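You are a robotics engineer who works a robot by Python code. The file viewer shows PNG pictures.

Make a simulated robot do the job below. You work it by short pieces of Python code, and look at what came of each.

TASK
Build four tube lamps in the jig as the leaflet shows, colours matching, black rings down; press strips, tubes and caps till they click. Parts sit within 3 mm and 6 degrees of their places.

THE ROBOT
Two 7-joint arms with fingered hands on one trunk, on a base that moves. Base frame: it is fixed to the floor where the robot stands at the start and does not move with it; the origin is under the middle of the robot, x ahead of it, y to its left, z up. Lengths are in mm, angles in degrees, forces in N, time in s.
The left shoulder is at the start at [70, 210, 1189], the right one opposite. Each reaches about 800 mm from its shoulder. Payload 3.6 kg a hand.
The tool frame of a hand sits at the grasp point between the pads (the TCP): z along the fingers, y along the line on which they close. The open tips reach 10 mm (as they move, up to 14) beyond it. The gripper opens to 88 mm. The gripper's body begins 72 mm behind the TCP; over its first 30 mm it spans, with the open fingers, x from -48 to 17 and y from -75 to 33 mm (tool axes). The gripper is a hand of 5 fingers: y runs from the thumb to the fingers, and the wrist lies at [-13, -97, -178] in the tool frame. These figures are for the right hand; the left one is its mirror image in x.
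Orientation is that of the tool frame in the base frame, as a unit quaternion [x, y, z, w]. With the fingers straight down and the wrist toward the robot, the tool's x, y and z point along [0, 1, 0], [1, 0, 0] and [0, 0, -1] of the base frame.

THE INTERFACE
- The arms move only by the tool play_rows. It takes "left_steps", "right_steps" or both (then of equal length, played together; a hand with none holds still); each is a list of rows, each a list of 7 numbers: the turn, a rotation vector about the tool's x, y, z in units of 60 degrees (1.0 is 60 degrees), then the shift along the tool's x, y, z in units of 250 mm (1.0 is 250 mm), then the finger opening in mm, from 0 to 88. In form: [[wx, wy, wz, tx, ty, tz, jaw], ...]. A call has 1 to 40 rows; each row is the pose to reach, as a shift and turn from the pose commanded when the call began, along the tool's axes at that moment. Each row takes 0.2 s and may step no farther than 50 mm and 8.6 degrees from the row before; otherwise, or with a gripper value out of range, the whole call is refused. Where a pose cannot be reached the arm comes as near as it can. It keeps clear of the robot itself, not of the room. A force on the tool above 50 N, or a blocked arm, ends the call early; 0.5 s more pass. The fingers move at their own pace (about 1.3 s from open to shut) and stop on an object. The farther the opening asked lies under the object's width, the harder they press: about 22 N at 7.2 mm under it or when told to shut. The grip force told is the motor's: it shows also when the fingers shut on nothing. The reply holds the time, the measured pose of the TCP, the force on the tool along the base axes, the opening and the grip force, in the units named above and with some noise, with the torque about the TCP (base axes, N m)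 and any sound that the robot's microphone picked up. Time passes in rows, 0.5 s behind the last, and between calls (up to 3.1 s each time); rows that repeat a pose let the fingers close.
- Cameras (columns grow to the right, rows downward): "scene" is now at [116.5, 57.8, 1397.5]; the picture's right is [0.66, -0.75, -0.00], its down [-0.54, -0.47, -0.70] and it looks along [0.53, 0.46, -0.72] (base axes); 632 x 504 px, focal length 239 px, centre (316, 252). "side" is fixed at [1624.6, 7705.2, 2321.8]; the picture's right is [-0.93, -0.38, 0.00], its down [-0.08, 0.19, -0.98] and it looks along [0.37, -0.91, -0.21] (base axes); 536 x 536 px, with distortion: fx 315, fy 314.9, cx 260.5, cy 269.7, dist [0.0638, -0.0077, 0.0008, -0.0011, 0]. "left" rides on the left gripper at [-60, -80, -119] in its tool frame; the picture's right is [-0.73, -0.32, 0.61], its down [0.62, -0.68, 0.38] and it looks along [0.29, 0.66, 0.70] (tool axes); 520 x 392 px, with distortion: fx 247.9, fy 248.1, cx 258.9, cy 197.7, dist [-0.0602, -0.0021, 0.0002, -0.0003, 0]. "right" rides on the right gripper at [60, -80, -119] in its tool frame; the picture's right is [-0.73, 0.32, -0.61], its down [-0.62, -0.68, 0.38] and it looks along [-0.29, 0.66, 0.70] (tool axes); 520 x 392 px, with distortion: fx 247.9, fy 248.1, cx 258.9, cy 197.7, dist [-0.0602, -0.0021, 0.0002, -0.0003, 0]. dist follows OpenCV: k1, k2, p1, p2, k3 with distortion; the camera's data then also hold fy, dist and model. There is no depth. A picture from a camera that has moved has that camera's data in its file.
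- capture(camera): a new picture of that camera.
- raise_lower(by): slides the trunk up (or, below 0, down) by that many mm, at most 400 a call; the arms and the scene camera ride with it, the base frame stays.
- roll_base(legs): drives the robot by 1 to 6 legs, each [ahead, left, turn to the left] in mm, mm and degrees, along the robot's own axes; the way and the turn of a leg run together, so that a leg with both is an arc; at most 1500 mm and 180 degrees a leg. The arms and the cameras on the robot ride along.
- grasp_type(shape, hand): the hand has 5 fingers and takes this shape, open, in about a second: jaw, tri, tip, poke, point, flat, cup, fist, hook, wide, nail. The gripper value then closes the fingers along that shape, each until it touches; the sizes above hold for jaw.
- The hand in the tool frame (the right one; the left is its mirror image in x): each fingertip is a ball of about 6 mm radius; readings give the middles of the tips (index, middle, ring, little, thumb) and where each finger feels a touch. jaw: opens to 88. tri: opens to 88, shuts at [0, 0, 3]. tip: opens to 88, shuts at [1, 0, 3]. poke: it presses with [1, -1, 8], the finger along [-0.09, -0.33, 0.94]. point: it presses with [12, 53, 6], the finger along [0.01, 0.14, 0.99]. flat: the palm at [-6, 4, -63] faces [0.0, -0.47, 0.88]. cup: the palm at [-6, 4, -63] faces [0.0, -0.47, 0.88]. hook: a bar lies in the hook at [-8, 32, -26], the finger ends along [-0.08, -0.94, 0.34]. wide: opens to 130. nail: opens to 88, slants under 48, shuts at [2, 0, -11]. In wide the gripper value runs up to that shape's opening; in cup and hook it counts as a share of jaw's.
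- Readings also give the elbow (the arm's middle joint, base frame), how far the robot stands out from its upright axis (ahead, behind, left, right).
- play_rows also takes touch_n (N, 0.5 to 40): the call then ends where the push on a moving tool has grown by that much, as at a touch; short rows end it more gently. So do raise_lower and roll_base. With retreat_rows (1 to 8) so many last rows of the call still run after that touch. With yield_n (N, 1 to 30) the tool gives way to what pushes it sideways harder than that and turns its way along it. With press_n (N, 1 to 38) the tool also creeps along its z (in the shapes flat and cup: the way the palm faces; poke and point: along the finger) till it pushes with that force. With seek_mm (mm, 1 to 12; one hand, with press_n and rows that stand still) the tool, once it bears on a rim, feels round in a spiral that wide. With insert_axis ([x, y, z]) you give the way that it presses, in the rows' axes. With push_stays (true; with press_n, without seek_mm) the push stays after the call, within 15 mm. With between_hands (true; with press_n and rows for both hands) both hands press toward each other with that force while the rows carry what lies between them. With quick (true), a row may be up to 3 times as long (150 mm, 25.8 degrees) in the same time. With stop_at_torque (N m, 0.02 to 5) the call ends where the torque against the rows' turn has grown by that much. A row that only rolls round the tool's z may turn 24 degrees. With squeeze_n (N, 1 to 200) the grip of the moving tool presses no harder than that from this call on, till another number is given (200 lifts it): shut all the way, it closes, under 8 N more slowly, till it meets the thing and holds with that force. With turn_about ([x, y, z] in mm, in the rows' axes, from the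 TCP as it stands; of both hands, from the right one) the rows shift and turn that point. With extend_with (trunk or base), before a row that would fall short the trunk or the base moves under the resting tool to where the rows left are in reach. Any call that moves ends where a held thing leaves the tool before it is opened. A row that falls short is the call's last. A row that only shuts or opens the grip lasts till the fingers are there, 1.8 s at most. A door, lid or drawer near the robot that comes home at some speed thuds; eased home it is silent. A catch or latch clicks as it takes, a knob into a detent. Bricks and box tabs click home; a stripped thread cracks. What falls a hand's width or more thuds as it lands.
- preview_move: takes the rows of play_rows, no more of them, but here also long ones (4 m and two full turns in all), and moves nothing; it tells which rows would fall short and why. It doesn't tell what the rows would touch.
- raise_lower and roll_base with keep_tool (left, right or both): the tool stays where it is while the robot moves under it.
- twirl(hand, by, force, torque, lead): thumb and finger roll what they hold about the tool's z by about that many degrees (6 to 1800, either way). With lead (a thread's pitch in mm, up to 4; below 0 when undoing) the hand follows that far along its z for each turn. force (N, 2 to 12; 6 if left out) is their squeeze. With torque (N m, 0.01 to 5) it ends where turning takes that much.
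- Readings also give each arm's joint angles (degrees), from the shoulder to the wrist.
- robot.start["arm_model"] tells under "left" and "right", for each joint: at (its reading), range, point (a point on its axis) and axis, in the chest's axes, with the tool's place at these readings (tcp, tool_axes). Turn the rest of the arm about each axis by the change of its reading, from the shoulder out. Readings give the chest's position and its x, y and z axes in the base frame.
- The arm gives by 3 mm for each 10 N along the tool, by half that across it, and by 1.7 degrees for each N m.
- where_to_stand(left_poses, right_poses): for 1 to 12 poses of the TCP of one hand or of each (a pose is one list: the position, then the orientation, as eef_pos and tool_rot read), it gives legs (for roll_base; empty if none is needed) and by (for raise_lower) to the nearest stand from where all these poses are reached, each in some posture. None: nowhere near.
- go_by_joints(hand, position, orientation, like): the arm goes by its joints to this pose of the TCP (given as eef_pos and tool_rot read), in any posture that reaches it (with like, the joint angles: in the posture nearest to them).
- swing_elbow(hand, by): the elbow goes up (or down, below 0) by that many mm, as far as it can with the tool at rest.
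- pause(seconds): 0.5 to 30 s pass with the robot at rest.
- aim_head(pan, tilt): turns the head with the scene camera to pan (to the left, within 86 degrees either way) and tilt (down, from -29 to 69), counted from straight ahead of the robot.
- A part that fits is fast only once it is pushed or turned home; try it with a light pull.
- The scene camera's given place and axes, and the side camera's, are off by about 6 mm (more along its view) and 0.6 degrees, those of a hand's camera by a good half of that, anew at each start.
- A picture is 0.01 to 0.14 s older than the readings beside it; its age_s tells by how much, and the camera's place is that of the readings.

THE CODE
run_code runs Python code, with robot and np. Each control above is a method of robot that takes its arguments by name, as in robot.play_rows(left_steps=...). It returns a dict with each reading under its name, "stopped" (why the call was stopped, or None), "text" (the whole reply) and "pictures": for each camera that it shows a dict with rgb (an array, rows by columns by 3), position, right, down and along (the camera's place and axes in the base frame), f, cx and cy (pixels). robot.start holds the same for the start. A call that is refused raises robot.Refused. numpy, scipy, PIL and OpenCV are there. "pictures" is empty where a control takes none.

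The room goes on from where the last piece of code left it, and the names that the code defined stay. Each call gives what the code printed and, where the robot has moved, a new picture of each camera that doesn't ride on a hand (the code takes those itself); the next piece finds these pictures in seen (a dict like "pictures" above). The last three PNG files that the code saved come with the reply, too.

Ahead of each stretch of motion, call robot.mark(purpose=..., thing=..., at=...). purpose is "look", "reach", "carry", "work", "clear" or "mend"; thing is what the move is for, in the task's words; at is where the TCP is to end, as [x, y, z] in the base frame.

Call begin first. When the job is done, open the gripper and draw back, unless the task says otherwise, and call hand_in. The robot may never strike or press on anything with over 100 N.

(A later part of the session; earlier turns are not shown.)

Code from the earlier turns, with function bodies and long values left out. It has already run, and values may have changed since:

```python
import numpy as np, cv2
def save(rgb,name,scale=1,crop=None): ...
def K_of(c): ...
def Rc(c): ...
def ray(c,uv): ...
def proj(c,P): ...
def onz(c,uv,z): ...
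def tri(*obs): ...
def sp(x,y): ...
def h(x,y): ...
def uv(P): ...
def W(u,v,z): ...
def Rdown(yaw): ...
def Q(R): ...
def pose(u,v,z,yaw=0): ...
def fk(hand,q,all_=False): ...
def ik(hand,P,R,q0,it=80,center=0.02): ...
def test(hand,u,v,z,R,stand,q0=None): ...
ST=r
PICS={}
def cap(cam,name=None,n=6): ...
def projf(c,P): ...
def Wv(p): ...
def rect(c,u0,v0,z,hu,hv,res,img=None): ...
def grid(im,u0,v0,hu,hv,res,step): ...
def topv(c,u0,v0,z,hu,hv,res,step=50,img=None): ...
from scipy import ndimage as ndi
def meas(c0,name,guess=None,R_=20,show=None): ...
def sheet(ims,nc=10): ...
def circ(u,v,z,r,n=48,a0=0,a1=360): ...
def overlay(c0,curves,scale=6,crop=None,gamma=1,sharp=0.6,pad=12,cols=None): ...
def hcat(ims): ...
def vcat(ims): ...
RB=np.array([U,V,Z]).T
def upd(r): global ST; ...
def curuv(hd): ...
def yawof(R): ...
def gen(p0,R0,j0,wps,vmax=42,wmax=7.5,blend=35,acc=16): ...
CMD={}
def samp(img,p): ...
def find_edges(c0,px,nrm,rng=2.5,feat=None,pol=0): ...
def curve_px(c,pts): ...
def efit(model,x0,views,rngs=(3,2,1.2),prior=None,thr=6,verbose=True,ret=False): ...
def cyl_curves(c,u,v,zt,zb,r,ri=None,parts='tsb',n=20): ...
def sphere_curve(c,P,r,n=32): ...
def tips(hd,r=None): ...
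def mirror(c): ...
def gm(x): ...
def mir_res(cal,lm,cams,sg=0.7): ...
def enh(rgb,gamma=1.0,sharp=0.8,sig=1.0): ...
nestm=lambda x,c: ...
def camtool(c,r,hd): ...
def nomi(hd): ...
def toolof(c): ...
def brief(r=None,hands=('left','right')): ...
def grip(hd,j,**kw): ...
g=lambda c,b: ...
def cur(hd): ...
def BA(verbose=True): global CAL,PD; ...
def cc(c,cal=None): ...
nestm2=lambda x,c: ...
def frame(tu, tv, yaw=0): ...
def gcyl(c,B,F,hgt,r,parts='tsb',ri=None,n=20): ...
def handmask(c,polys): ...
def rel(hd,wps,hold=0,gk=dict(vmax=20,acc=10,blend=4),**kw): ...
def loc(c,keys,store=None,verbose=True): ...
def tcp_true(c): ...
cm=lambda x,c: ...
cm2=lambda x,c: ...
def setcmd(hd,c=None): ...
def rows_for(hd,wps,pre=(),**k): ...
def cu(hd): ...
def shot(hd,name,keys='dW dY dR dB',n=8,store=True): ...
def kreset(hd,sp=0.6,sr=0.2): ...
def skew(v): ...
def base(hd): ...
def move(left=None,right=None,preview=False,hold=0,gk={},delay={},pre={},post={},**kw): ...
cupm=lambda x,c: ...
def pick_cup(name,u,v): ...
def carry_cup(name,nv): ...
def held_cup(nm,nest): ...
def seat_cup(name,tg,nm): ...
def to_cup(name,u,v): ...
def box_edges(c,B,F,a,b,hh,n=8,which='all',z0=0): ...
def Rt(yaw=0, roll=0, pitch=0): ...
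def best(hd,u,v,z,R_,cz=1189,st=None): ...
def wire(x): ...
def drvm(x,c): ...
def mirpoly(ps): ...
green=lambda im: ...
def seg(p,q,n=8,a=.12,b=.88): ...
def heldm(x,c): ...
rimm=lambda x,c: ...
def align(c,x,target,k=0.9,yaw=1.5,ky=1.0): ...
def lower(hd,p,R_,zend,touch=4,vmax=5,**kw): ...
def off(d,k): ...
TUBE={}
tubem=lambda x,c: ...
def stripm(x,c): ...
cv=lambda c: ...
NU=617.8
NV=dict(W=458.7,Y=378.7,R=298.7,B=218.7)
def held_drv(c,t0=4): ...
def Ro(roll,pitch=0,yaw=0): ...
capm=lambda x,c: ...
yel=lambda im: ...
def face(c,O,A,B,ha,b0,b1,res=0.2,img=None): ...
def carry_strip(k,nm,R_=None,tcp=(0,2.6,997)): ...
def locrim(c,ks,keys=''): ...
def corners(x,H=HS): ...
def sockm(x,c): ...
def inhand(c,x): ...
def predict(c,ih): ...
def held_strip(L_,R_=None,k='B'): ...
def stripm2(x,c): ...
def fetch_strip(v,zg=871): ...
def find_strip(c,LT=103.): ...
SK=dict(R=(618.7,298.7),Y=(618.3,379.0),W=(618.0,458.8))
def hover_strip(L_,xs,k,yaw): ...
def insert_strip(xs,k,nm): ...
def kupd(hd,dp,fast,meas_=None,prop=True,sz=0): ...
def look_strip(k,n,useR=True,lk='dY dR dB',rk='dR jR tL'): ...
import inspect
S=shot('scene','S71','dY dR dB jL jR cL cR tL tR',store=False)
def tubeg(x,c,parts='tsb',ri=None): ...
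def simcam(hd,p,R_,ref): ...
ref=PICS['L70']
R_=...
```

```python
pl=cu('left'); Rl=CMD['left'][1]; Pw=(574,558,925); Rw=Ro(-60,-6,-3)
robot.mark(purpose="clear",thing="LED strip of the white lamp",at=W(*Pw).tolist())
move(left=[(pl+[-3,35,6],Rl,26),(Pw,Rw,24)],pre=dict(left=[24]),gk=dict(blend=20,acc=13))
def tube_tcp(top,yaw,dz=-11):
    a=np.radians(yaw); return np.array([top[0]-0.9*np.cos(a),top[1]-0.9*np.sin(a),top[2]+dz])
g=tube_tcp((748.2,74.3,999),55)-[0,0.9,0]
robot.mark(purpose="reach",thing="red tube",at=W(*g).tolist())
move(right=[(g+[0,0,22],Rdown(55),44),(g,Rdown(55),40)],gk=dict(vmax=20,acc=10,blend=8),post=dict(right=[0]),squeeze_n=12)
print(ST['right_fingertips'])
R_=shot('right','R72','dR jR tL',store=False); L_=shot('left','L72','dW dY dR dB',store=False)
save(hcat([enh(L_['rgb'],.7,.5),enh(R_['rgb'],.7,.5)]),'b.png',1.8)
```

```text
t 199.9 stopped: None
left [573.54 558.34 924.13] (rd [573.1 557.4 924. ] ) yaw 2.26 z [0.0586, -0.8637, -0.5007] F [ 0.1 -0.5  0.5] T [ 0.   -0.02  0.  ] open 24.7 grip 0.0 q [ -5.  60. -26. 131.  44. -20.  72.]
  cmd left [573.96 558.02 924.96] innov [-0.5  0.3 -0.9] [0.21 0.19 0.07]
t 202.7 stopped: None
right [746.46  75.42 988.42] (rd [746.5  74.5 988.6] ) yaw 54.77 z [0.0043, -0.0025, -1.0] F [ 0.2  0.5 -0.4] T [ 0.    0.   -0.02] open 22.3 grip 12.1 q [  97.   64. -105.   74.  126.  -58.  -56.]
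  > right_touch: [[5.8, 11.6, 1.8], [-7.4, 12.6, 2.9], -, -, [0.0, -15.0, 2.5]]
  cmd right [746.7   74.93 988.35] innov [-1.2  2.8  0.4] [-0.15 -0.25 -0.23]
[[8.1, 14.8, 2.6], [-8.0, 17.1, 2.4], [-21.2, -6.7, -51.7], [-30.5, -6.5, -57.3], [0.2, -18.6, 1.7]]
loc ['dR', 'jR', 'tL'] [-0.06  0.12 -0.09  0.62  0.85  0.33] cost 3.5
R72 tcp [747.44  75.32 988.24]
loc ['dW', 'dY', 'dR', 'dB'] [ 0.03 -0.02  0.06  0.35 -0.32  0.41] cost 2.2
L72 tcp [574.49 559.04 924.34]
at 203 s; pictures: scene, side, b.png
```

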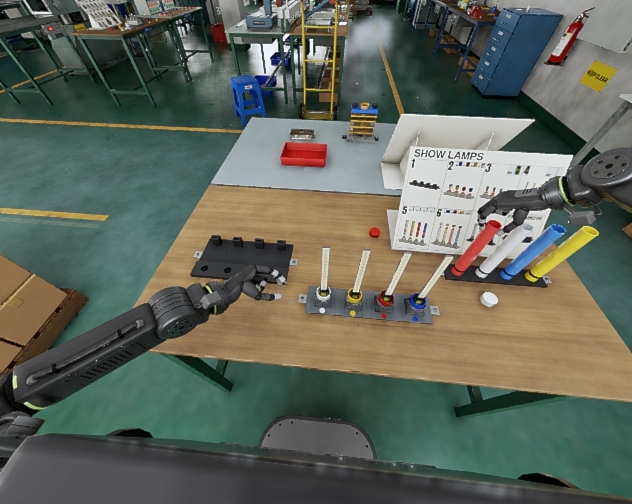

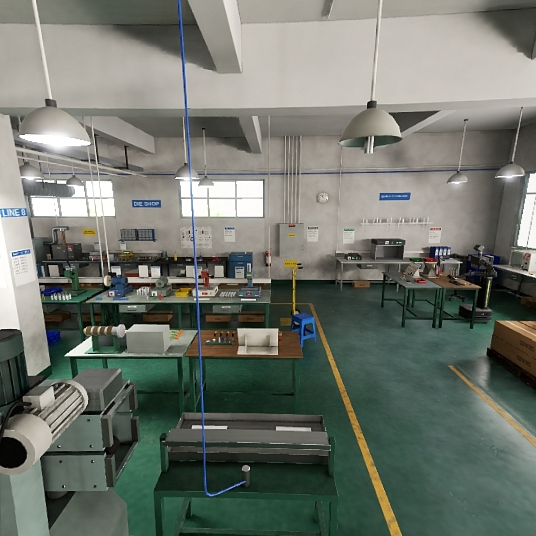

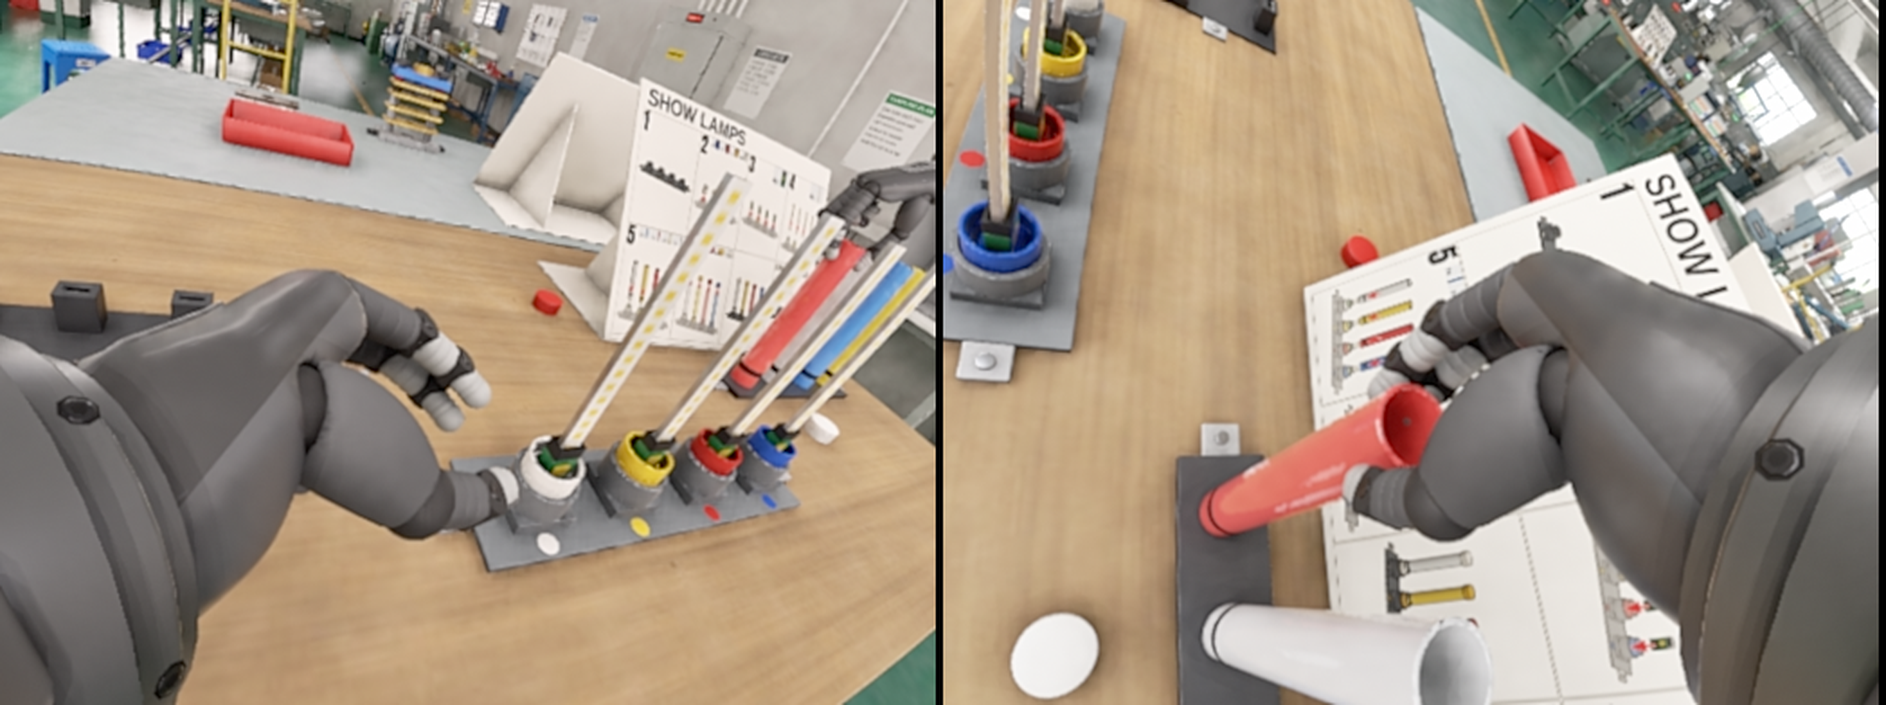

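```python
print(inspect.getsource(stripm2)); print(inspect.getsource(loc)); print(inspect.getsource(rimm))
S=shot('scene','S72','dW dY dR dB jL jR cL cR tL tR',store=False)
L_=PICS['L72']; R_=PICS['R72']
def seatm(x,c,z0=25,z1=165):
    F=frame(x[3],x[4],x[5]); C=F.T@(uv(c['position'])-x[:3]); o=[]
    cs=np.array([[a,b] for a in(-2,2) for b in(-6.9,6.9)]); ang=np.arctan2(*( (cs-C[:2])@np.array([[-C[1],-C[0]],[C[0],-C[1]]])).T)
    for i in(ang.argmin(),ang.argmax()): o.append((seg([*cs[i],z0],[*cs[i],z1],24)@F.T+x[:3],{}))
    o.append((seg([2,-5,170],[2,5,170],6)@F.T+x[:3],{}))
    return o
STR={}
for k in 'WYRB':
    STR[k]=efit(seatm,[SK[k][0] if k in SK else 618.3,NV[k],856,0,0,1.5],[L_,S],prior=[1,1,2,2,2,1],rngs=(2,1.5,1))
    x=STR[k]; print(k,'top',x[:3]+frame(*x[3:6])[:,2]*170)
save(hcat([overlay(c,[p for k in 'WYRB' for p,o in seatm(STR[k],cc(c))],5,gamma=.7) for c in (L_,S)]),'a.png')
```

```text
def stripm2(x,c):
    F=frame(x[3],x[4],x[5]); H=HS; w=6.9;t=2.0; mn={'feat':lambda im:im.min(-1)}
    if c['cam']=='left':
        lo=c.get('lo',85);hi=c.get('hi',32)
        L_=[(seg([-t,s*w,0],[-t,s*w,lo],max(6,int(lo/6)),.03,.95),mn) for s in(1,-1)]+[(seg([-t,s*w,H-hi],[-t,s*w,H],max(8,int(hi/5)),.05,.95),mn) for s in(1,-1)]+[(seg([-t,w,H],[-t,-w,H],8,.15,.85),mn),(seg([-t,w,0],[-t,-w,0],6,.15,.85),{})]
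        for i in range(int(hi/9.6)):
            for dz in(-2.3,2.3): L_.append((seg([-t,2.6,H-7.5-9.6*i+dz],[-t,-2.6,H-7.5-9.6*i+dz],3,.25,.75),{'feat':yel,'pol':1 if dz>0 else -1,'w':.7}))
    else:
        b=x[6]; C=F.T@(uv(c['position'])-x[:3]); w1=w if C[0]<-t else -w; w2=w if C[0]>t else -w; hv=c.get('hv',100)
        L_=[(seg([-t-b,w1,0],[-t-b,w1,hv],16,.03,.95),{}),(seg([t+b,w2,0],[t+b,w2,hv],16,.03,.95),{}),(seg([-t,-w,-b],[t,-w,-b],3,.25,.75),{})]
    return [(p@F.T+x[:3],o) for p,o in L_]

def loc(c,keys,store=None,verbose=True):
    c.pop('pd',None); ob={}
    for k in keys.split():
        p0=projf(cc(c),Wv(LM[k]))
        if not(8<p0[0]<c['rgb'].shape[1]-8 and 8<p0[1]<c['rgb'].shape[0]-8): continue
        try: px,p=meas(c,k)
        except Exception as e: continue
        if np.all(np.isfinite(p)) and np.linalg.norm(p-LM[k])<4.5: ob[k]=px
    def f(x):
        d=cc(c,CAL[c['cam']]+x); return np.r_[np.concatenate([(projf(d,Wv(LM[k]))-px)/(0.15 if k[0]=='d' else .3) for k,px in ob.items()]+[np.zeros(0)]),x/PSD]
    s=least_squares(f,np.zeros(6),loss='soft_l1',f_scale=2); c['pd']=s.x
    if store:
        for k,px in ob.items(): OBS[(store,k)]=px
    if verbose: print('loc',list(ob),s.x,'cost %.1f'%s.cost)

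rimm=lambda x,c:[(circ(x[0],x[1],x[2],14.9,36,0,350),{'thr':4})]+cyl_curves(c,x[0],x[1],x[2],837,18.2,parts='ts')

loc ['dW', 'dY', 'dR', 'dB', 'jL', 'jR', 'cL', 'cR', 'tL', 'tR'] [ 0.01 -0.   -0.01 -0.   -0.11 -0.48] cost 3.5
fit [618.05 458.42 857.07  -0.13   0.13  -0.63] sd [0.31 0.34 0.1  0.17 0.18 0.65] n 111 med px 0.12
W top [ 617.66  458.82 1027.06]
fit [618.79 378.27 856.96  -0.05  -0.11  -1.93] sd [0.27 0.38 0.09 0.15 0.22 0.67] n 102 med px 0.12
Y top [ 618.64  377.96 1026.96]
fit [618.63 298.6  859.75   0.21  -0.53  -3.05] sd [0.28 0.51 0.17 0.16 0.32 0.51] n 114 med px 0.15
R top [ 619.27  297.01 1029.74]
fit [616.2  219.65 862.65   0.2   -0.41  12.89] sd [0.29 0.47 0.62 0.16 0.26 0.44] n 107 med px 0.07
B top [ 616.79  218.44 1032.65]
at 203 s; pictures: a.png
```

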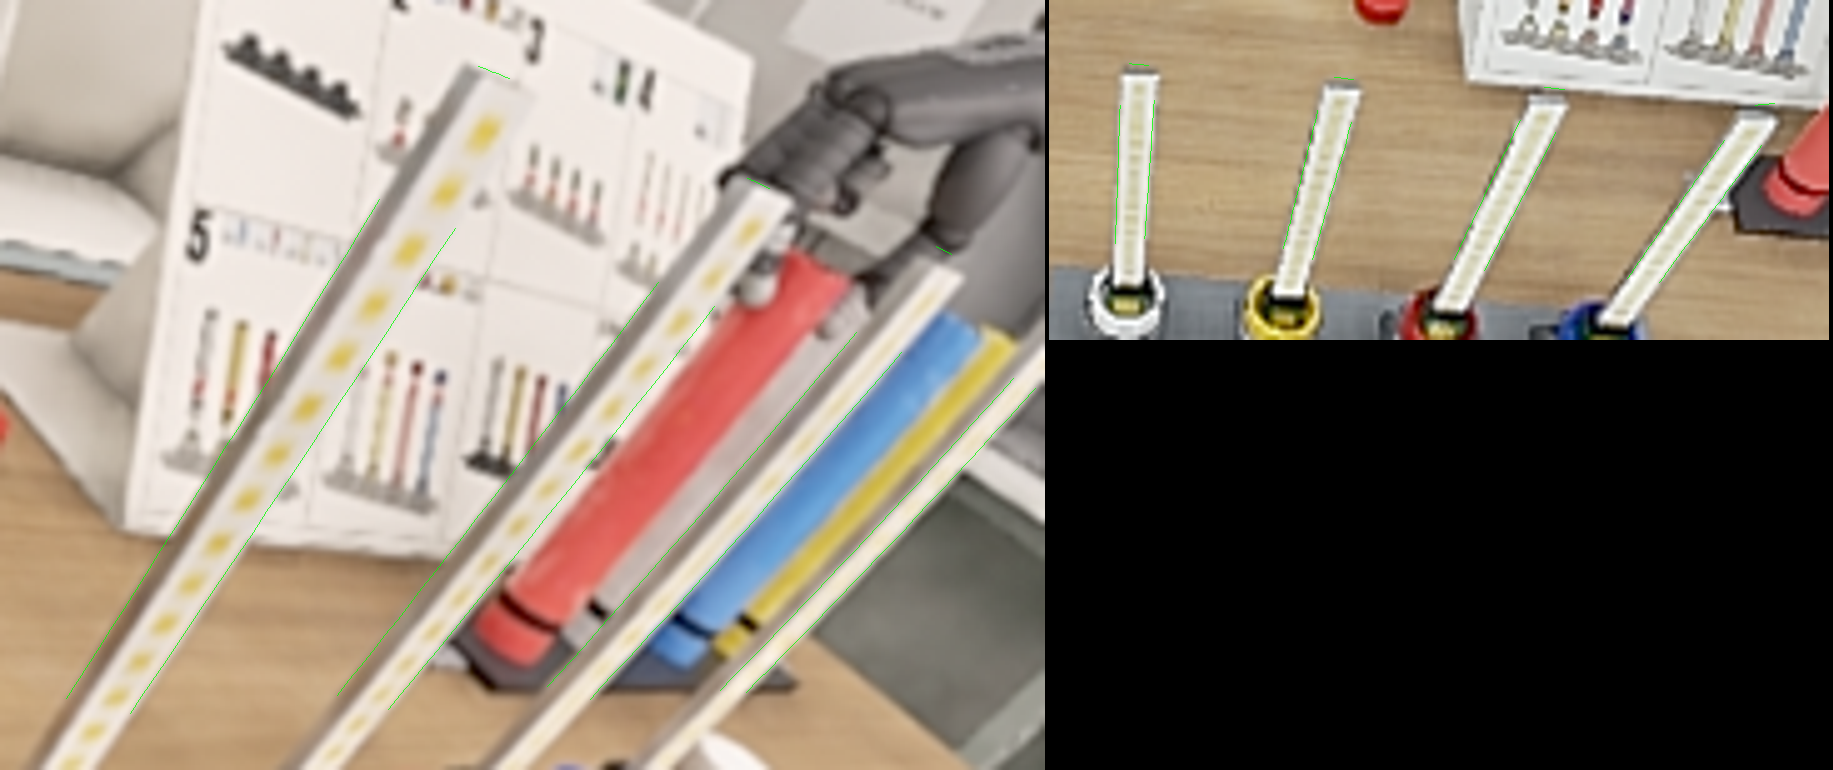

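```python
tgt=tube_tcp((618.4,298.7,1233),55)
robot.mark(purpose="carry",thing="red tube to the red lamp",at=W(*tgt).tolist())
r=upd(robot.raise_lower(by=110,keep_tool='left')); brief(r,['left','right']); print(r['chest position'], r['trunk travel left (down, up)'])
CMD.clear()
for hd in('left','right'): base(hd); kreset(hd,1.3,0.25)
pr=cu('right'); print(pr)
mv=dict(right=[((pr[0]-25,pr[1]+45,1190),Rdown(55),None),((665,210,1228),Rdown(55),None),(tgt,Rdown(55),None)],gk=dict(blend=[45,45],acc=11))
if not r['stopped'] and 'every row is in reach' in move(**mv,preview=True)['text']: move(**mv,hold=1)
R_=shot('right','R73','dW dY dR dB jR tL',store=False); L_=shot('left','L73','dW dY dR dB',store=False)
save(hcat([enh(L_['rgb'],.7,.5),enh(R_['rgb'],.7,.5)]),'b.png',1.8)
```

```text
t 205.0 stopped: None
left [573.04 558.43 923.89] (rd [572.6 557.5 923.8] ) yaw 2.24 z [0.0584, -0.8637, -0.5007] F [-0.1 -0.2 -1.1] T [-0.05  0.01  0.02] open 24.7 grip 0.1 q [  0.  56. -45. 113.  44.  -3.  63.]
right [ 747.55   75.67 1098.72] (rd [ 746.5   75.  1098.8] ) yaw 54.79 z [0.0046, -0.0034, -1.0] F [-0.4 -0.7 -0.3] T [ 0.01 -0.01  0.  ] open 22.2 grip 11.5 q [  98.   64. -107.   74.  126.  -58.  -56.]
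  > right_touch: [[6.4, 11.6, 2.5], [-7.4, 13.1, 3.4], -, -, [-0.8, -15.2, 3.1]]
[16.6, 474.5, 1299.9] [-837.0, 103.0]
[ 747.55   75.67 1098.72]
11 rows; every row is in reach
right 
t 207.6 stopped: None
right [ 616.48  298.25 1223.88] (rd [ 616.4  298.4 1224.3] ) yaw 54.95 z [-0.0035, 0.0024, -1.0] F [ 0.4 -1.1 -0.4] T [ 0.01 -0.    0.  ] open 22.1 grip 12.3 q [ 120.   62. -105.  122.  105.  -56.    5.]
  > right_touch: [[6.7, 12.9, 3.2], [-6.8, 13.1, 2.4], -, -, [-1.3, -15.6, 2.6]]
  cmd right [ 617.28  297.99 1223.26] innov [-1.4  0.3  1.9] [ 0.14  0.2  -0.05]
loc ['dW', 'dY', 'dR', 'dB', 'jR'] [-0.04  0.   -0.04 -0.03  0.28  0.1 ] cost 1.8
R73 tcp [ 616.67  297.77 1223.27]
loc ['dW', 'dY', 'dR', 'dB'] [-0.01 -0.11 -0.02 -0.11  0.28  0.11] cost 1.4
L73 tcp [574.09 559.89 924.35]
at 208 s; pictures: scene, side, b.png
```

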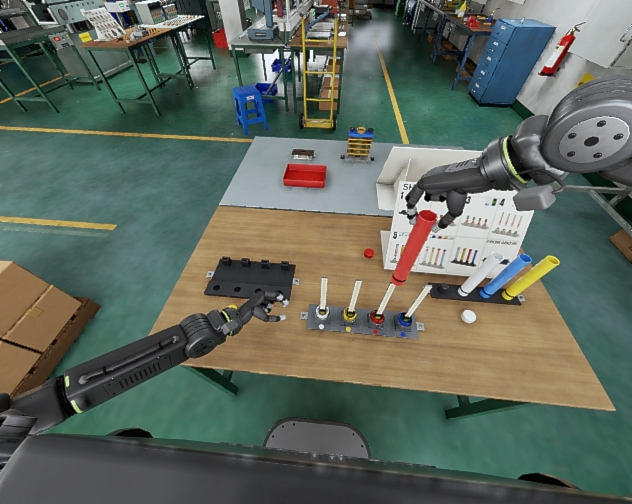

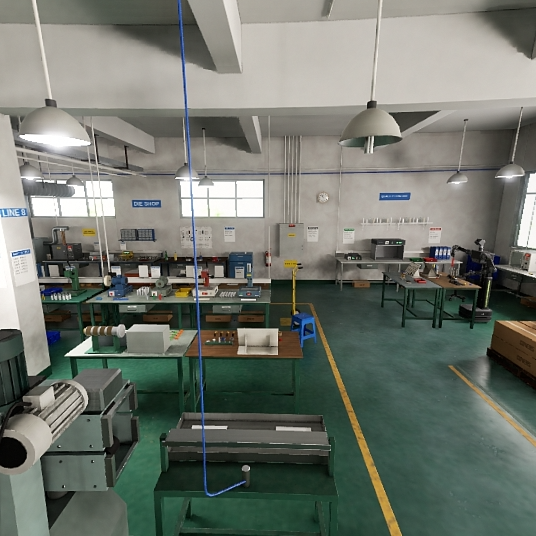

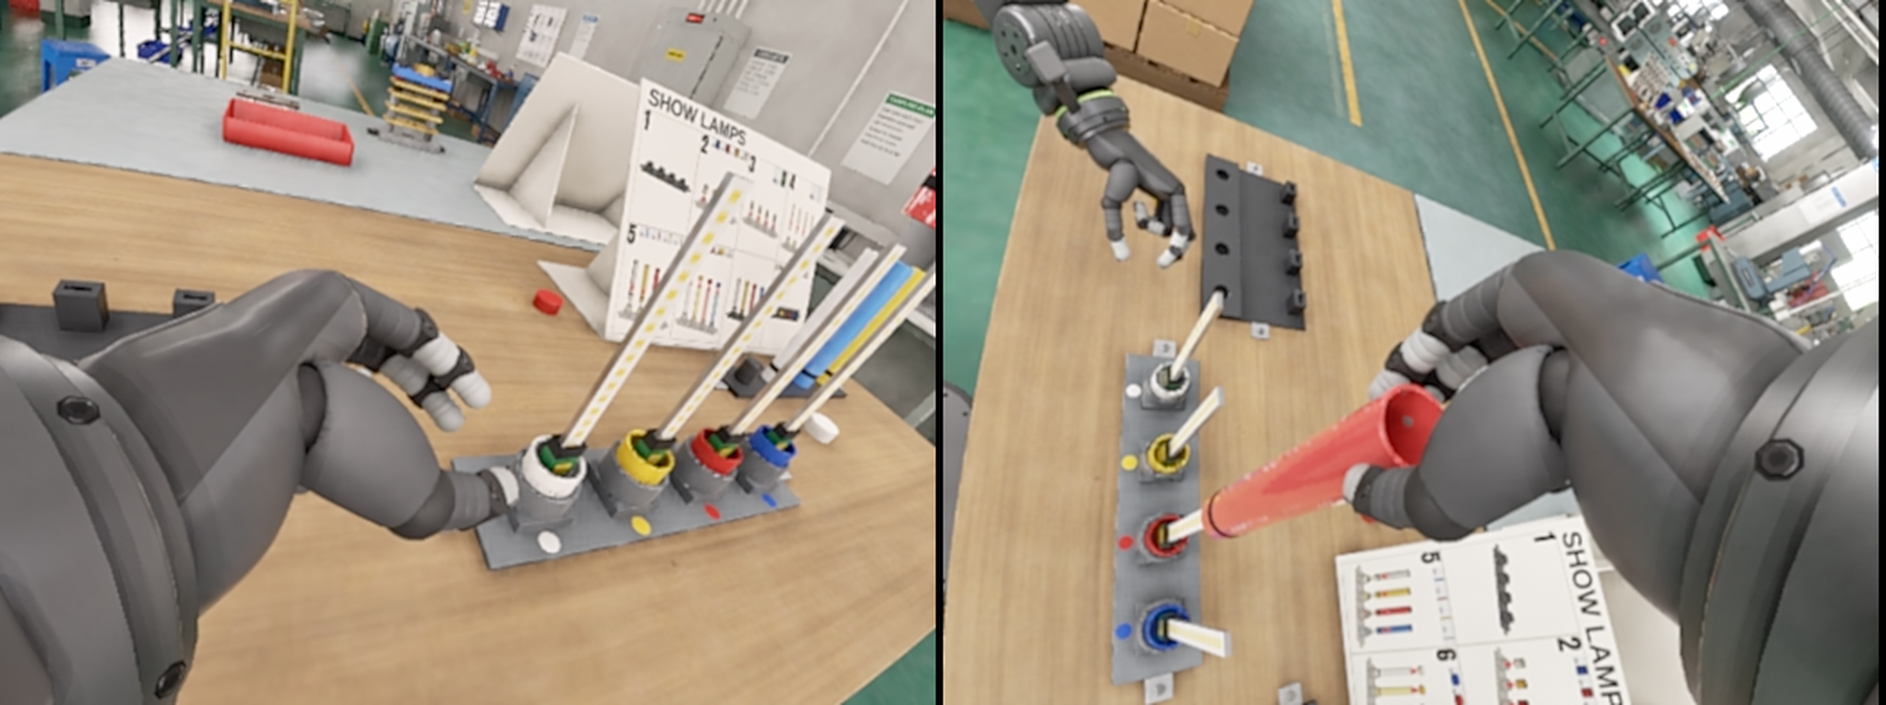

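```python
S=shot('scene','S73','dW dY dR dB jL jR cL cR tL tR',store=False)
HM={'right':[[(222,258),(240,255),(262,262),(275,225),(262,210),(236,225),(236,205),(275,160),(330,135),(520,130),(520,392),(400,392),(345,275),(290,302),(250,298),(225,282)]]}
def tubeh(x,c):
    F=frame(x[3],x[4],0)
    if c['cam']=='right':
        o=gcyl(c,x[:3],F,x[5],x[6],'sb',None,40)
        C=F.T@(uv(c['position'])-x[:3]); a=np.degrees(np.arctan2(C[1],C[0]))
        o.append((circ(0,0,x[5],x[6]-1.6,14,a-75,a+40)@F.T+x[:3],{'w':.5}))
        return o
    return gcyl(c,x[:3],F,x[5]-25,x[6],'sb',None,30)
def held_tube(views,x0=None,prior=(3,3,2,2,2,1,.3)):
    Rr=[c for c in views if c['cam']=='right'][0]; Rr['mask']=handmask(Rr,HM['right']); t,Rt_=tcp_true(Rr)
    if x0 is None:
        b=t+Rt_@TH_[0]; ax=Rt_@TH_[1]; x0=[*b,np.degrees(ax[0]),np.degrees(ax[1]),192,14.7]
    x=efit(tubeh,x0,views,prior=prior,rngs=(2.5,1.5,1))
    b,Fh=inhand(Rr,np.r_[x[:5],0]); print('in hand',b,'axis',Fh[:,2].round(4).tolist())
    return x,(b,Fh[:,2])
TH_=(np.array([0,.9,182]),np.array([0,0,-1.]))
xt,TH_=held_tube([R_,L_,S])
held_tube([R_]);
save(hcat([overlay(c,[p for p,o in tubeh(xt,cc(c))],6,gamma=.8,pad=22) for c in (R_,S)]),'a.png')
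```

```text
loc ['dW', 'dY', 'dR', 'dB', 'jL', 'jR', 'cL', 'cR', 'tL', 'tR'] [-0.03  0.   -0.02  0.08  0.   -0.19] cost 1.6
fit [ 617.66  296.42 1042.2    -0.96   -0.04  196.62   13.37] sd [0.15 0.15 0.08 0.14 0.08 0.76 0.09] n 132 med px 0.31
in hand [ -2.27  -0.5  181.05] axis [0.0172, -0.0104, -0.9998]
fit [ 620.1   295.22 1042.23    1.66    1.43  191.83   15.22] sd [0.63 0.22 1.81 0.34 0.15 0.98 0.18] n 77 med px 0.22
in hand [ -4.96  -0.08 181.02] axis [-0.0056, 0.0369, -0.9993]
at 208 s; pictures: a.png
```

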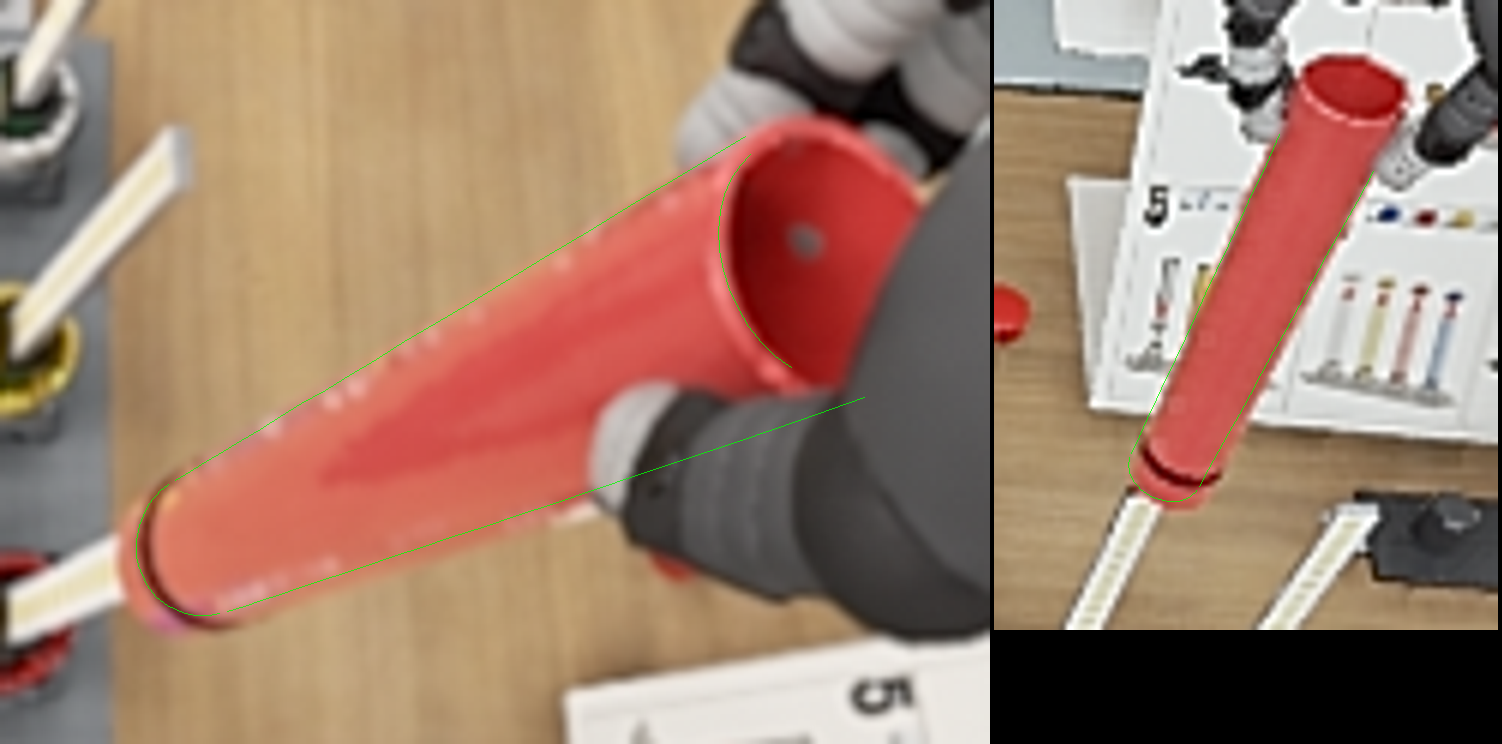

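```python
if '_fe0' not in globals(): _fe0=find_edges
def find_edges(c0,px,nrm,rng=2.5,feat=None,pol=0):
    if pol!=2: return _fe0(c0,px,nrm,rng,feat,pol)
    ts=np.arange(-rng-2.5,rng+2.51,0.25); P=px[:,None]+ts[None,:,None]*nrm[:,None]
    pr=samp(feat(c0['rgb'].astype(np.float32)),P); g=ndi.gaussian_filter1d(pr,3.5,axis=1,order=2,mode='nearest')*16
    gm=g*(np.abs(ts)<=rng); i=np.clip(gm.argmax(1),1,len(ts)-2); k=np.arange(len(px))
    a,b,d=g[k,i-1],g[k,i],g[k,i+1]; o=np.clip(0.5*(a-d)/(a-2*b+d-1e-9),-1,1); t=ts[i]+o*.25; H,Wd=c0['rgb'].shape[:2]
    ok=(b>=a)&(b>=d)&(px[:,0]>3)&(px[:,0]<Wd-4)&(px[:,1]>3)&(px[:,1]<H-4)
    return px+t[:,None]*nrm,b*ok
CF=dict(R=lambda im:im[...,0]-im[...,1],B=lambda im:im[...,2]-im[...,0],Y=lambda im:(im[...,0]+im[...,1])/2-im[...,2],W=lambda im:im[...,2])
mx=lambda im:im.max(-1)
def tubek(k,bottom=True,top=True,zs=(24,None)):
    def m(x,c):
        # x: u,v,z,tu,tv,L,r,zring
        F=frame(x[3],x[4],0); C=F.T@(uv(c['position'])-x[:3]); a=np.degrees(np.arctan2(C[1],C[0])); b=np.degrees(np.arccos(x[6]/np.hypot(*C[:2]))); o=[]; r=x[6]
        z1=zs[1] or x[5]-(3 if c['cam']=='right' else 25)
        for s in(1,-1):
            t=np.radians(a+s*b); o.append((seg([r*np.cos(t),r*np.sin(t),zs[0]],[r*np.cos(t),r*np.sin(t),z1],24,0,1),{'feat':CF[k],'thr':8}))
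        o.append((circ(0,0,x[7],r,16,a-b+15,a+b-15),{'feat':mx,'pol':2,'thr':5}))
        if bottom: o.append((circ(0,0,0,r,16,a-b+10,a+b-10),{'feat':CF[k],'thr':8,'w':.7}))
        if top and c['cam']!='left': o.append((circ(0,0,x[5],r-1.7,14,a-75,a+40),{'w':.5}))
        return [(p@F.T+x[:3],q) for p,q in o]
    return m
x=efit(tubek('R'),[747.5,74.2,806,0,0,192,14.7,17],[PICS['R71'],PICS['S71'],PICS['L72']],prior=[2,2,2,1,1,3,1,4],rngs=(2,1.5,1))
im1=hcat([overlay(c,[p for p,o in tubek('R')(x,cc(c))],5,gamma=.8,pad=12) for c in (PICS['R71'],PICS['S71'],PICS['L72'])])
xt=efit(tubek('R'),[617.5,294,1042,0,1,*x[5:]],[R_,S,L_],prior=[3,3,2,2,2,1,.3,1],rngs=(3,2,1.2,1))
print(inhand(R_,np.r_[xt[:5],0]))
save(vcat([im1,hcat([overlay(c,[p for p,o in tubek('R')(xt,cc(c))],6,gamma=.8,pad=12) for c in (R_,S)])]),'a.png')
```

```text
fit [746.92  74.06 808.28   0.43   0.05 191.14  14.61  19.69] sd [0.12 0.13 0.28 0.08 0.06 0.52 0.06 0.32] n 269 med px 0.20
fit [ 614.76  294.11 1042.78    0.84    0.74  192.98   14.27   18.  ] sd [0.14 0.1  0.16 0.1  0.06 0.39 0.06 0.22] n 193 med px 0.13
(array([ -1.22,  -4.05, 180.48]), array([[-0.82,  0.57, -0.  ],
       [ 0.57,  0.82,  0.02],
       [ 0.01,  0.01, -1.  ]]))
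at 208 s; pictures: a.png
```

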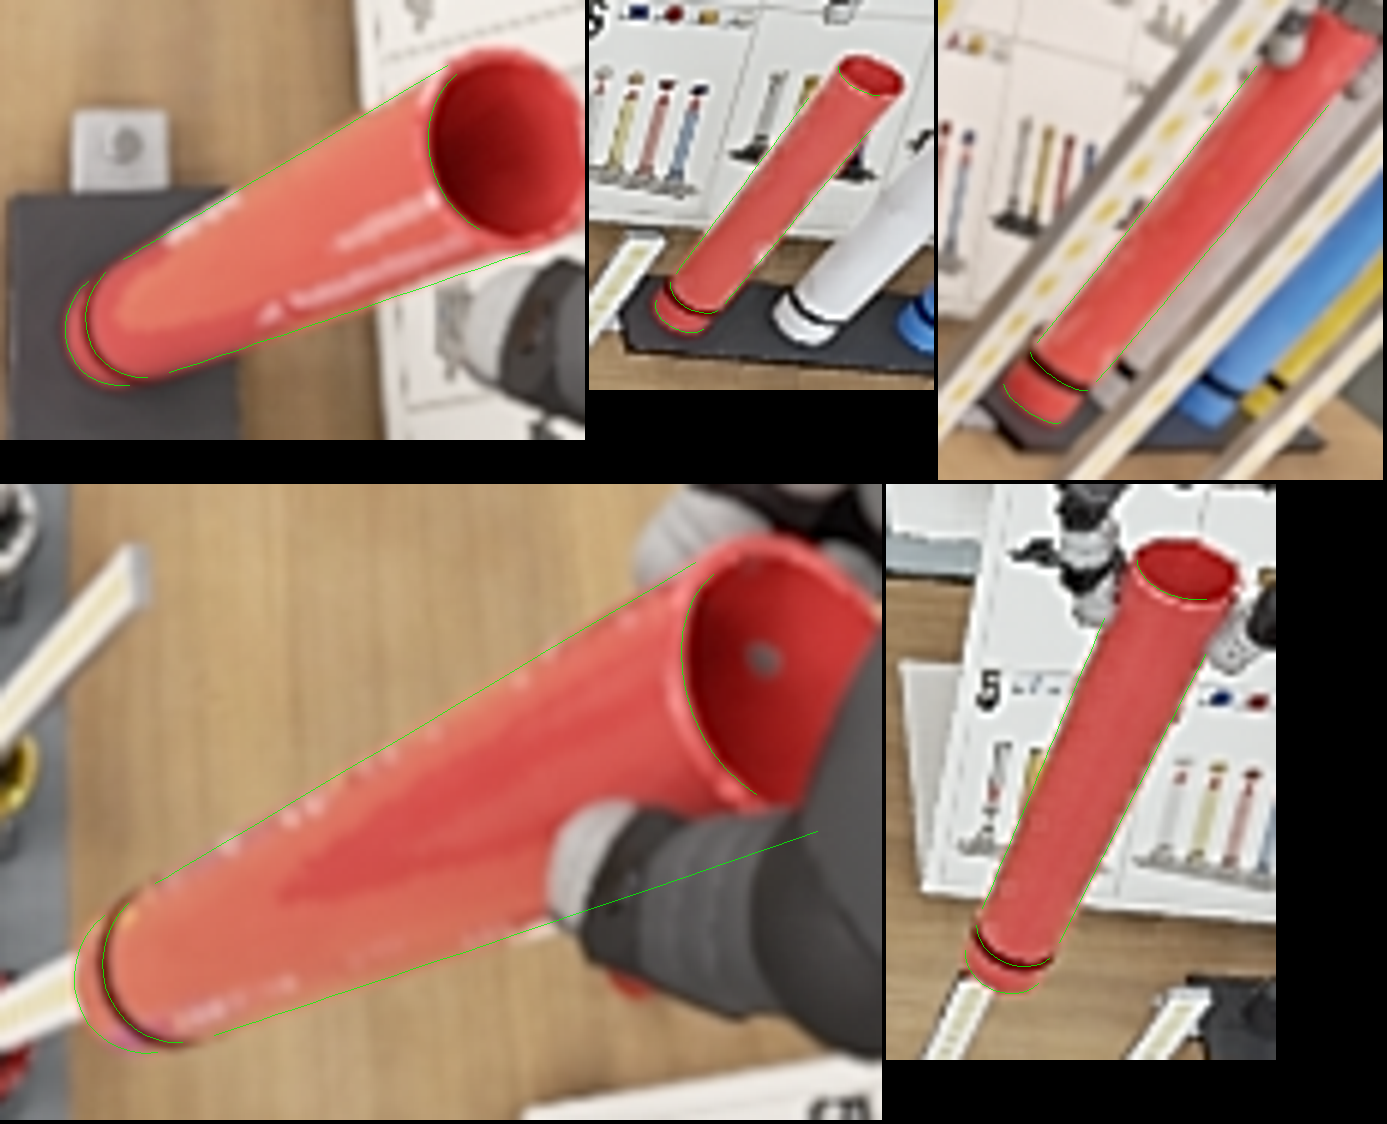

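```python
def tube_pose(c,x,target,k=0.9):
    return align(c,np.r_[x[:5],0],target,k=k,yaw=0,ky=0)
p1,Rn=tube_pose(R_,xt,(618.5,298.5,1036)); p2,_=tube_pose(R_,xt,(618.3,298.7,872)); print(p1,p2)
robot.mark(purpose="carry",thing="red tube over the strip of the red lamp",at=W(*p2).tolist())
move(right=[(p1,Rn,None),(p1+[0,0,-18],Rn,None)],gk=dict(vmax=6,wmax=2,acc=5,blend=2),touch_n=3)
if not ST['stopped']: move(right=[(p2,Rn,None)],gk=dict(vmax=28,acc=9),hold=1)
def look_tube(k,n,xt,dz=None,tgt=None,bottom=True):
    R_=shot('right','R%d'%n,'dW dY dR dB jR jL',store=False); L_=shot('left','L%d'%n,'dW dY dR dB',store=False); S=shot('scene','S%d'%n,'dW dY dR dB jL jR cL cR tL tR',store=False)
    R_['mask']=handmask(R_,HM['right']); t,Rt_=tcp_true(R_); b=t+Rt_@TH_[0]; ax=Rt_@TH_[1]
    x=efit(tubek(k,bottom),[*b,np.degrees(ax[0]),np.degrees(ax[1]),*xt[5:]],[R_,S,L_],prior=[3,3,1,2,2,1,.2,.5],rngs=(2.5,2,1.2,1))
    h=inhand(R_,np.r_[x[:5],0]); print('in hand',h[0],h[1][:,2].round(4).tolist()); TH_[0][:]=h[0]; TH_[1][:]=h[1][:,2]
    img=hcat([overlay(c,[p for p,o in tubek(k,bottom)(x,cc(c))]+[circ(NU,NV[k],850.2,18.2),circ(NU,NV[k],850.2,14.9)],5,gamma=.7,pad=8) for c in (R_,S,L_)])
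    return R_,L_,S,x,img
h=inhand(PICS['R73'],np.r_[xt[:5],0]); TH_=(h[0].copy(),h[1][:,2].copy())
R_,L_,S,xt,img=look_tube('R',74,xt); save(img,'a.png')
```

```text
[ 618.28  300.14 1216.52] [ 618.08  300.34 1052.52]
t 209.1 stopped: None
right [ 617.47  299.04 1198.23] (rd [ 617.4  299.  1197.6] ) yaw 55.02 z [0.0065, 0.0167, -0.9998] F [ 0.4 -0.   0.4] T [0.   0.01 0.02] open 20.8 grip 12.1 q [ 117.   63. -106.  124.  101.  -52.    6.]
  > right_touch: [[6.2, 10.6, 3.1], [-6.1, 12.9, 3.2], -, -, [-1.8, -15.2, 2.7]]
  cmd right [ 617.67  299.31 1198.36] innov [-0.8 -1.1 -0.3] [0.18 0.19 0.05]
t 211.3 stopped: None
right [ 617.44  300.45 1050.59] (rd [ 617.2  300.7 1050.8] ) yaw 55.04 z [0.0066, 0.0155, -0.9999] F [-0.4  0.1  0.2] T [0.03 0.01 0.  ] open 20.9 grip 11.7 q [ 100.   61. -117.  124.   75.  -35.   14.]
  > right_touch: [[6.2, 11.0, 2.9], [-7.7, 13.4, 3.7], -, -, [-0.5, -15.1, 3.5]]
  cmd right [ 617.88  300.4  1052.23] innov [-0.6  0.1 -1.9] [0.11 0.19 0.07]
loc ['dW', 'dY', 'dR', 'dB', 'jL'] [ 0.04  0.06 -0.01  0.38 -0.02  0.04] cost 2.1
R74 tcp [ 618.13  300.29 1050.73]
loc ['dW', 'dY', 'dR', 'dB'] [-0.01 -0.11 -0.02 -0.07  0.29  0.1 ] cost 1.7
L74 tcp [574.04 559.79 924.34]
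loc ['dW', 'dY', 'dR', 'dB', 'jL', 'jR', 'cL', 'cR', 'tL', 'tR'] [-0.03  0.   -0.01  0.08 -0.02 -0.42] cost 2.4
fit [617.84 303.21 869.64   0.69  -1.58 192.33  14.34  18.72] sd [0.1  0.12 0.2  0.07 0.06 0.33 0.04 0.23] n 262 med px 0.18
in hand [  1.55  -0.77 181.11] [-0.0237, 0.0009, -0.9997]
at 211 s; pictures: scene, side, a.png
```

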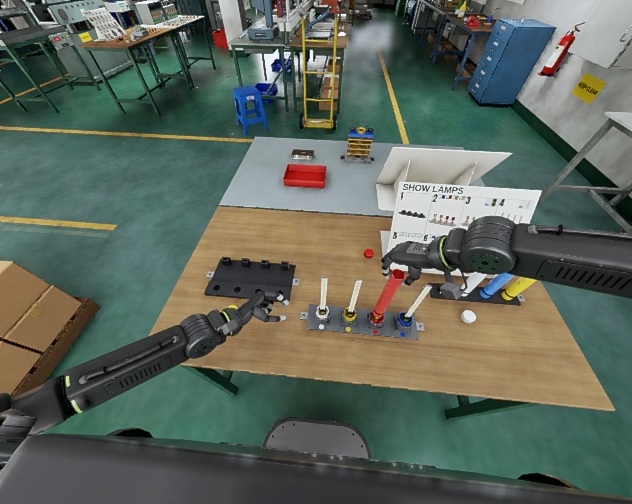

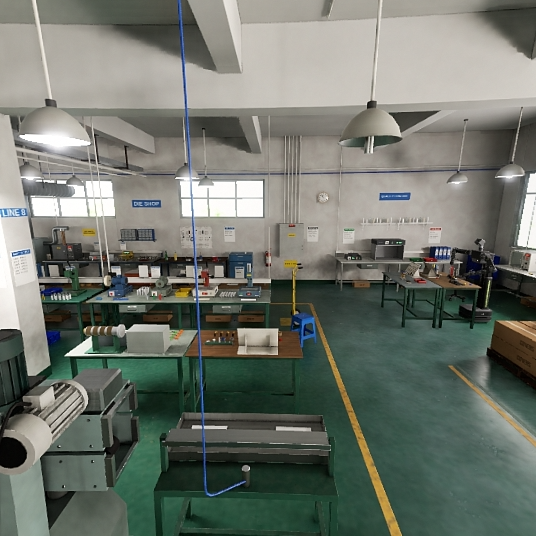

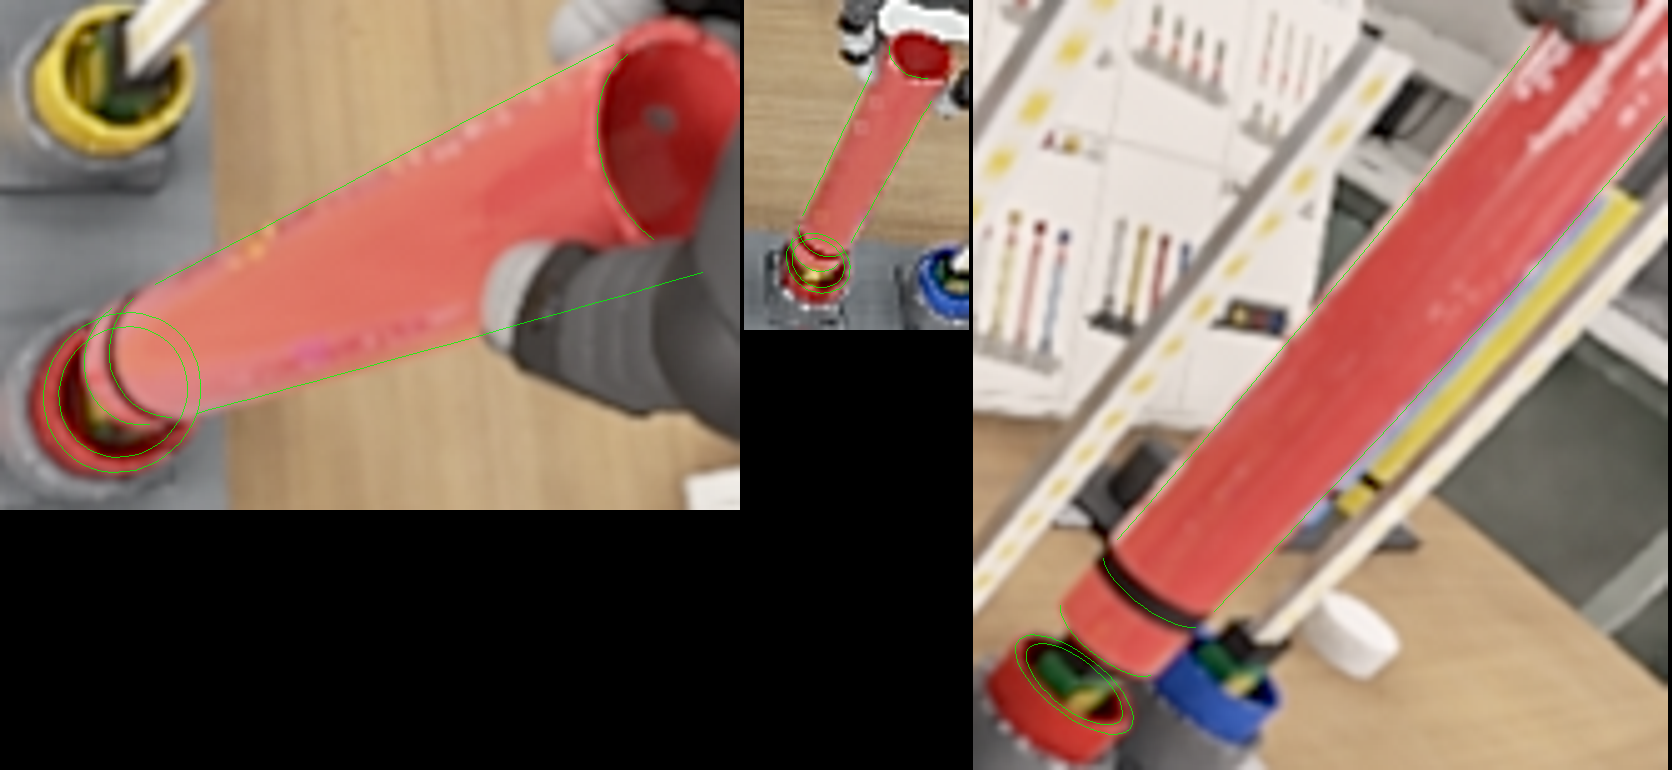

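```python
p1,Rn=tube_pose(R_,xt,(618.0,298.7,869),k=.8); print(p1-cu('right'))
robot.mark(purpose="carry",thing="red tube over the driver to the cup's rim",at=W(*(p1+[0,0,-16])).tolist())
move(right=[(p1,Rn,None),(p1+[0,0,-16],Rn,None)],gk=dict(vmax=4,wmax=1,acc=3,blend=.3),touch_n=2.5,hold=1)
R_,L_,S,xt,img=look_tube('R',75,xt); save(img,'a.png')
```

```text
[-1.44 -0.58 -2.12]
t 213.0 stopped: None
right [ 617.32  298.99 1033.05] (rd [ 617.7  298.3 1032.9] ) yaw 54.97 z [0.0167, -0.0104, -0.9998] F [ 0.5 -0.6 -0.3] T [-0.04 -0.02 -0.02] open 20.9 grip 12.1 q [  98.   60. -118.  124.   70.  -34.   17.]
  > right_touch: [[5.8, 11.0, 3.3], [-7.1, 12.6, 2.9], -, -, [-1.3, -15.2, 3.2]]
  cmd right [ 616.87  299.35 1033.59] innov [ 0.9 -0.8 -1.1] [-0.17  0.04  0.01]
loc ['dW', 'dY', 'dR', 'dB', 'jL'] [-0.12  0.03 -0.07  0.29  0.86 -0.17] cost 2.4
R75 tcp [ 617.26  298.49 1033.17]
loc ['dW', 'dY', 'dR', 'dB'] [-0.01 -0.1  -0.01 -0.07  0.26  0.13] cost 1.5
L75 tcp [574.16 559.73 924.34]
loc ['dW', 'dY', 'dR', 'dB', 'jL', 'jR', 'cL', 'cR', 'tL', 'tR'] [-0.02  0.01  0.01  0.08 -0.05 -0.38] cost 2.9
fit [617.78 297.21 852.74   0.41  -0.27 191.8   14.38  18.64] sd [0.12 0.13 0.23 0.07 0.06 0.34 0.04 0.25] n 236 med px 0.17
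in hand [  2.64  -0.76 180.41] [-0.0296, 0.0002, -0.9996]
at 213 s; pictures: scene, side, a.png
```

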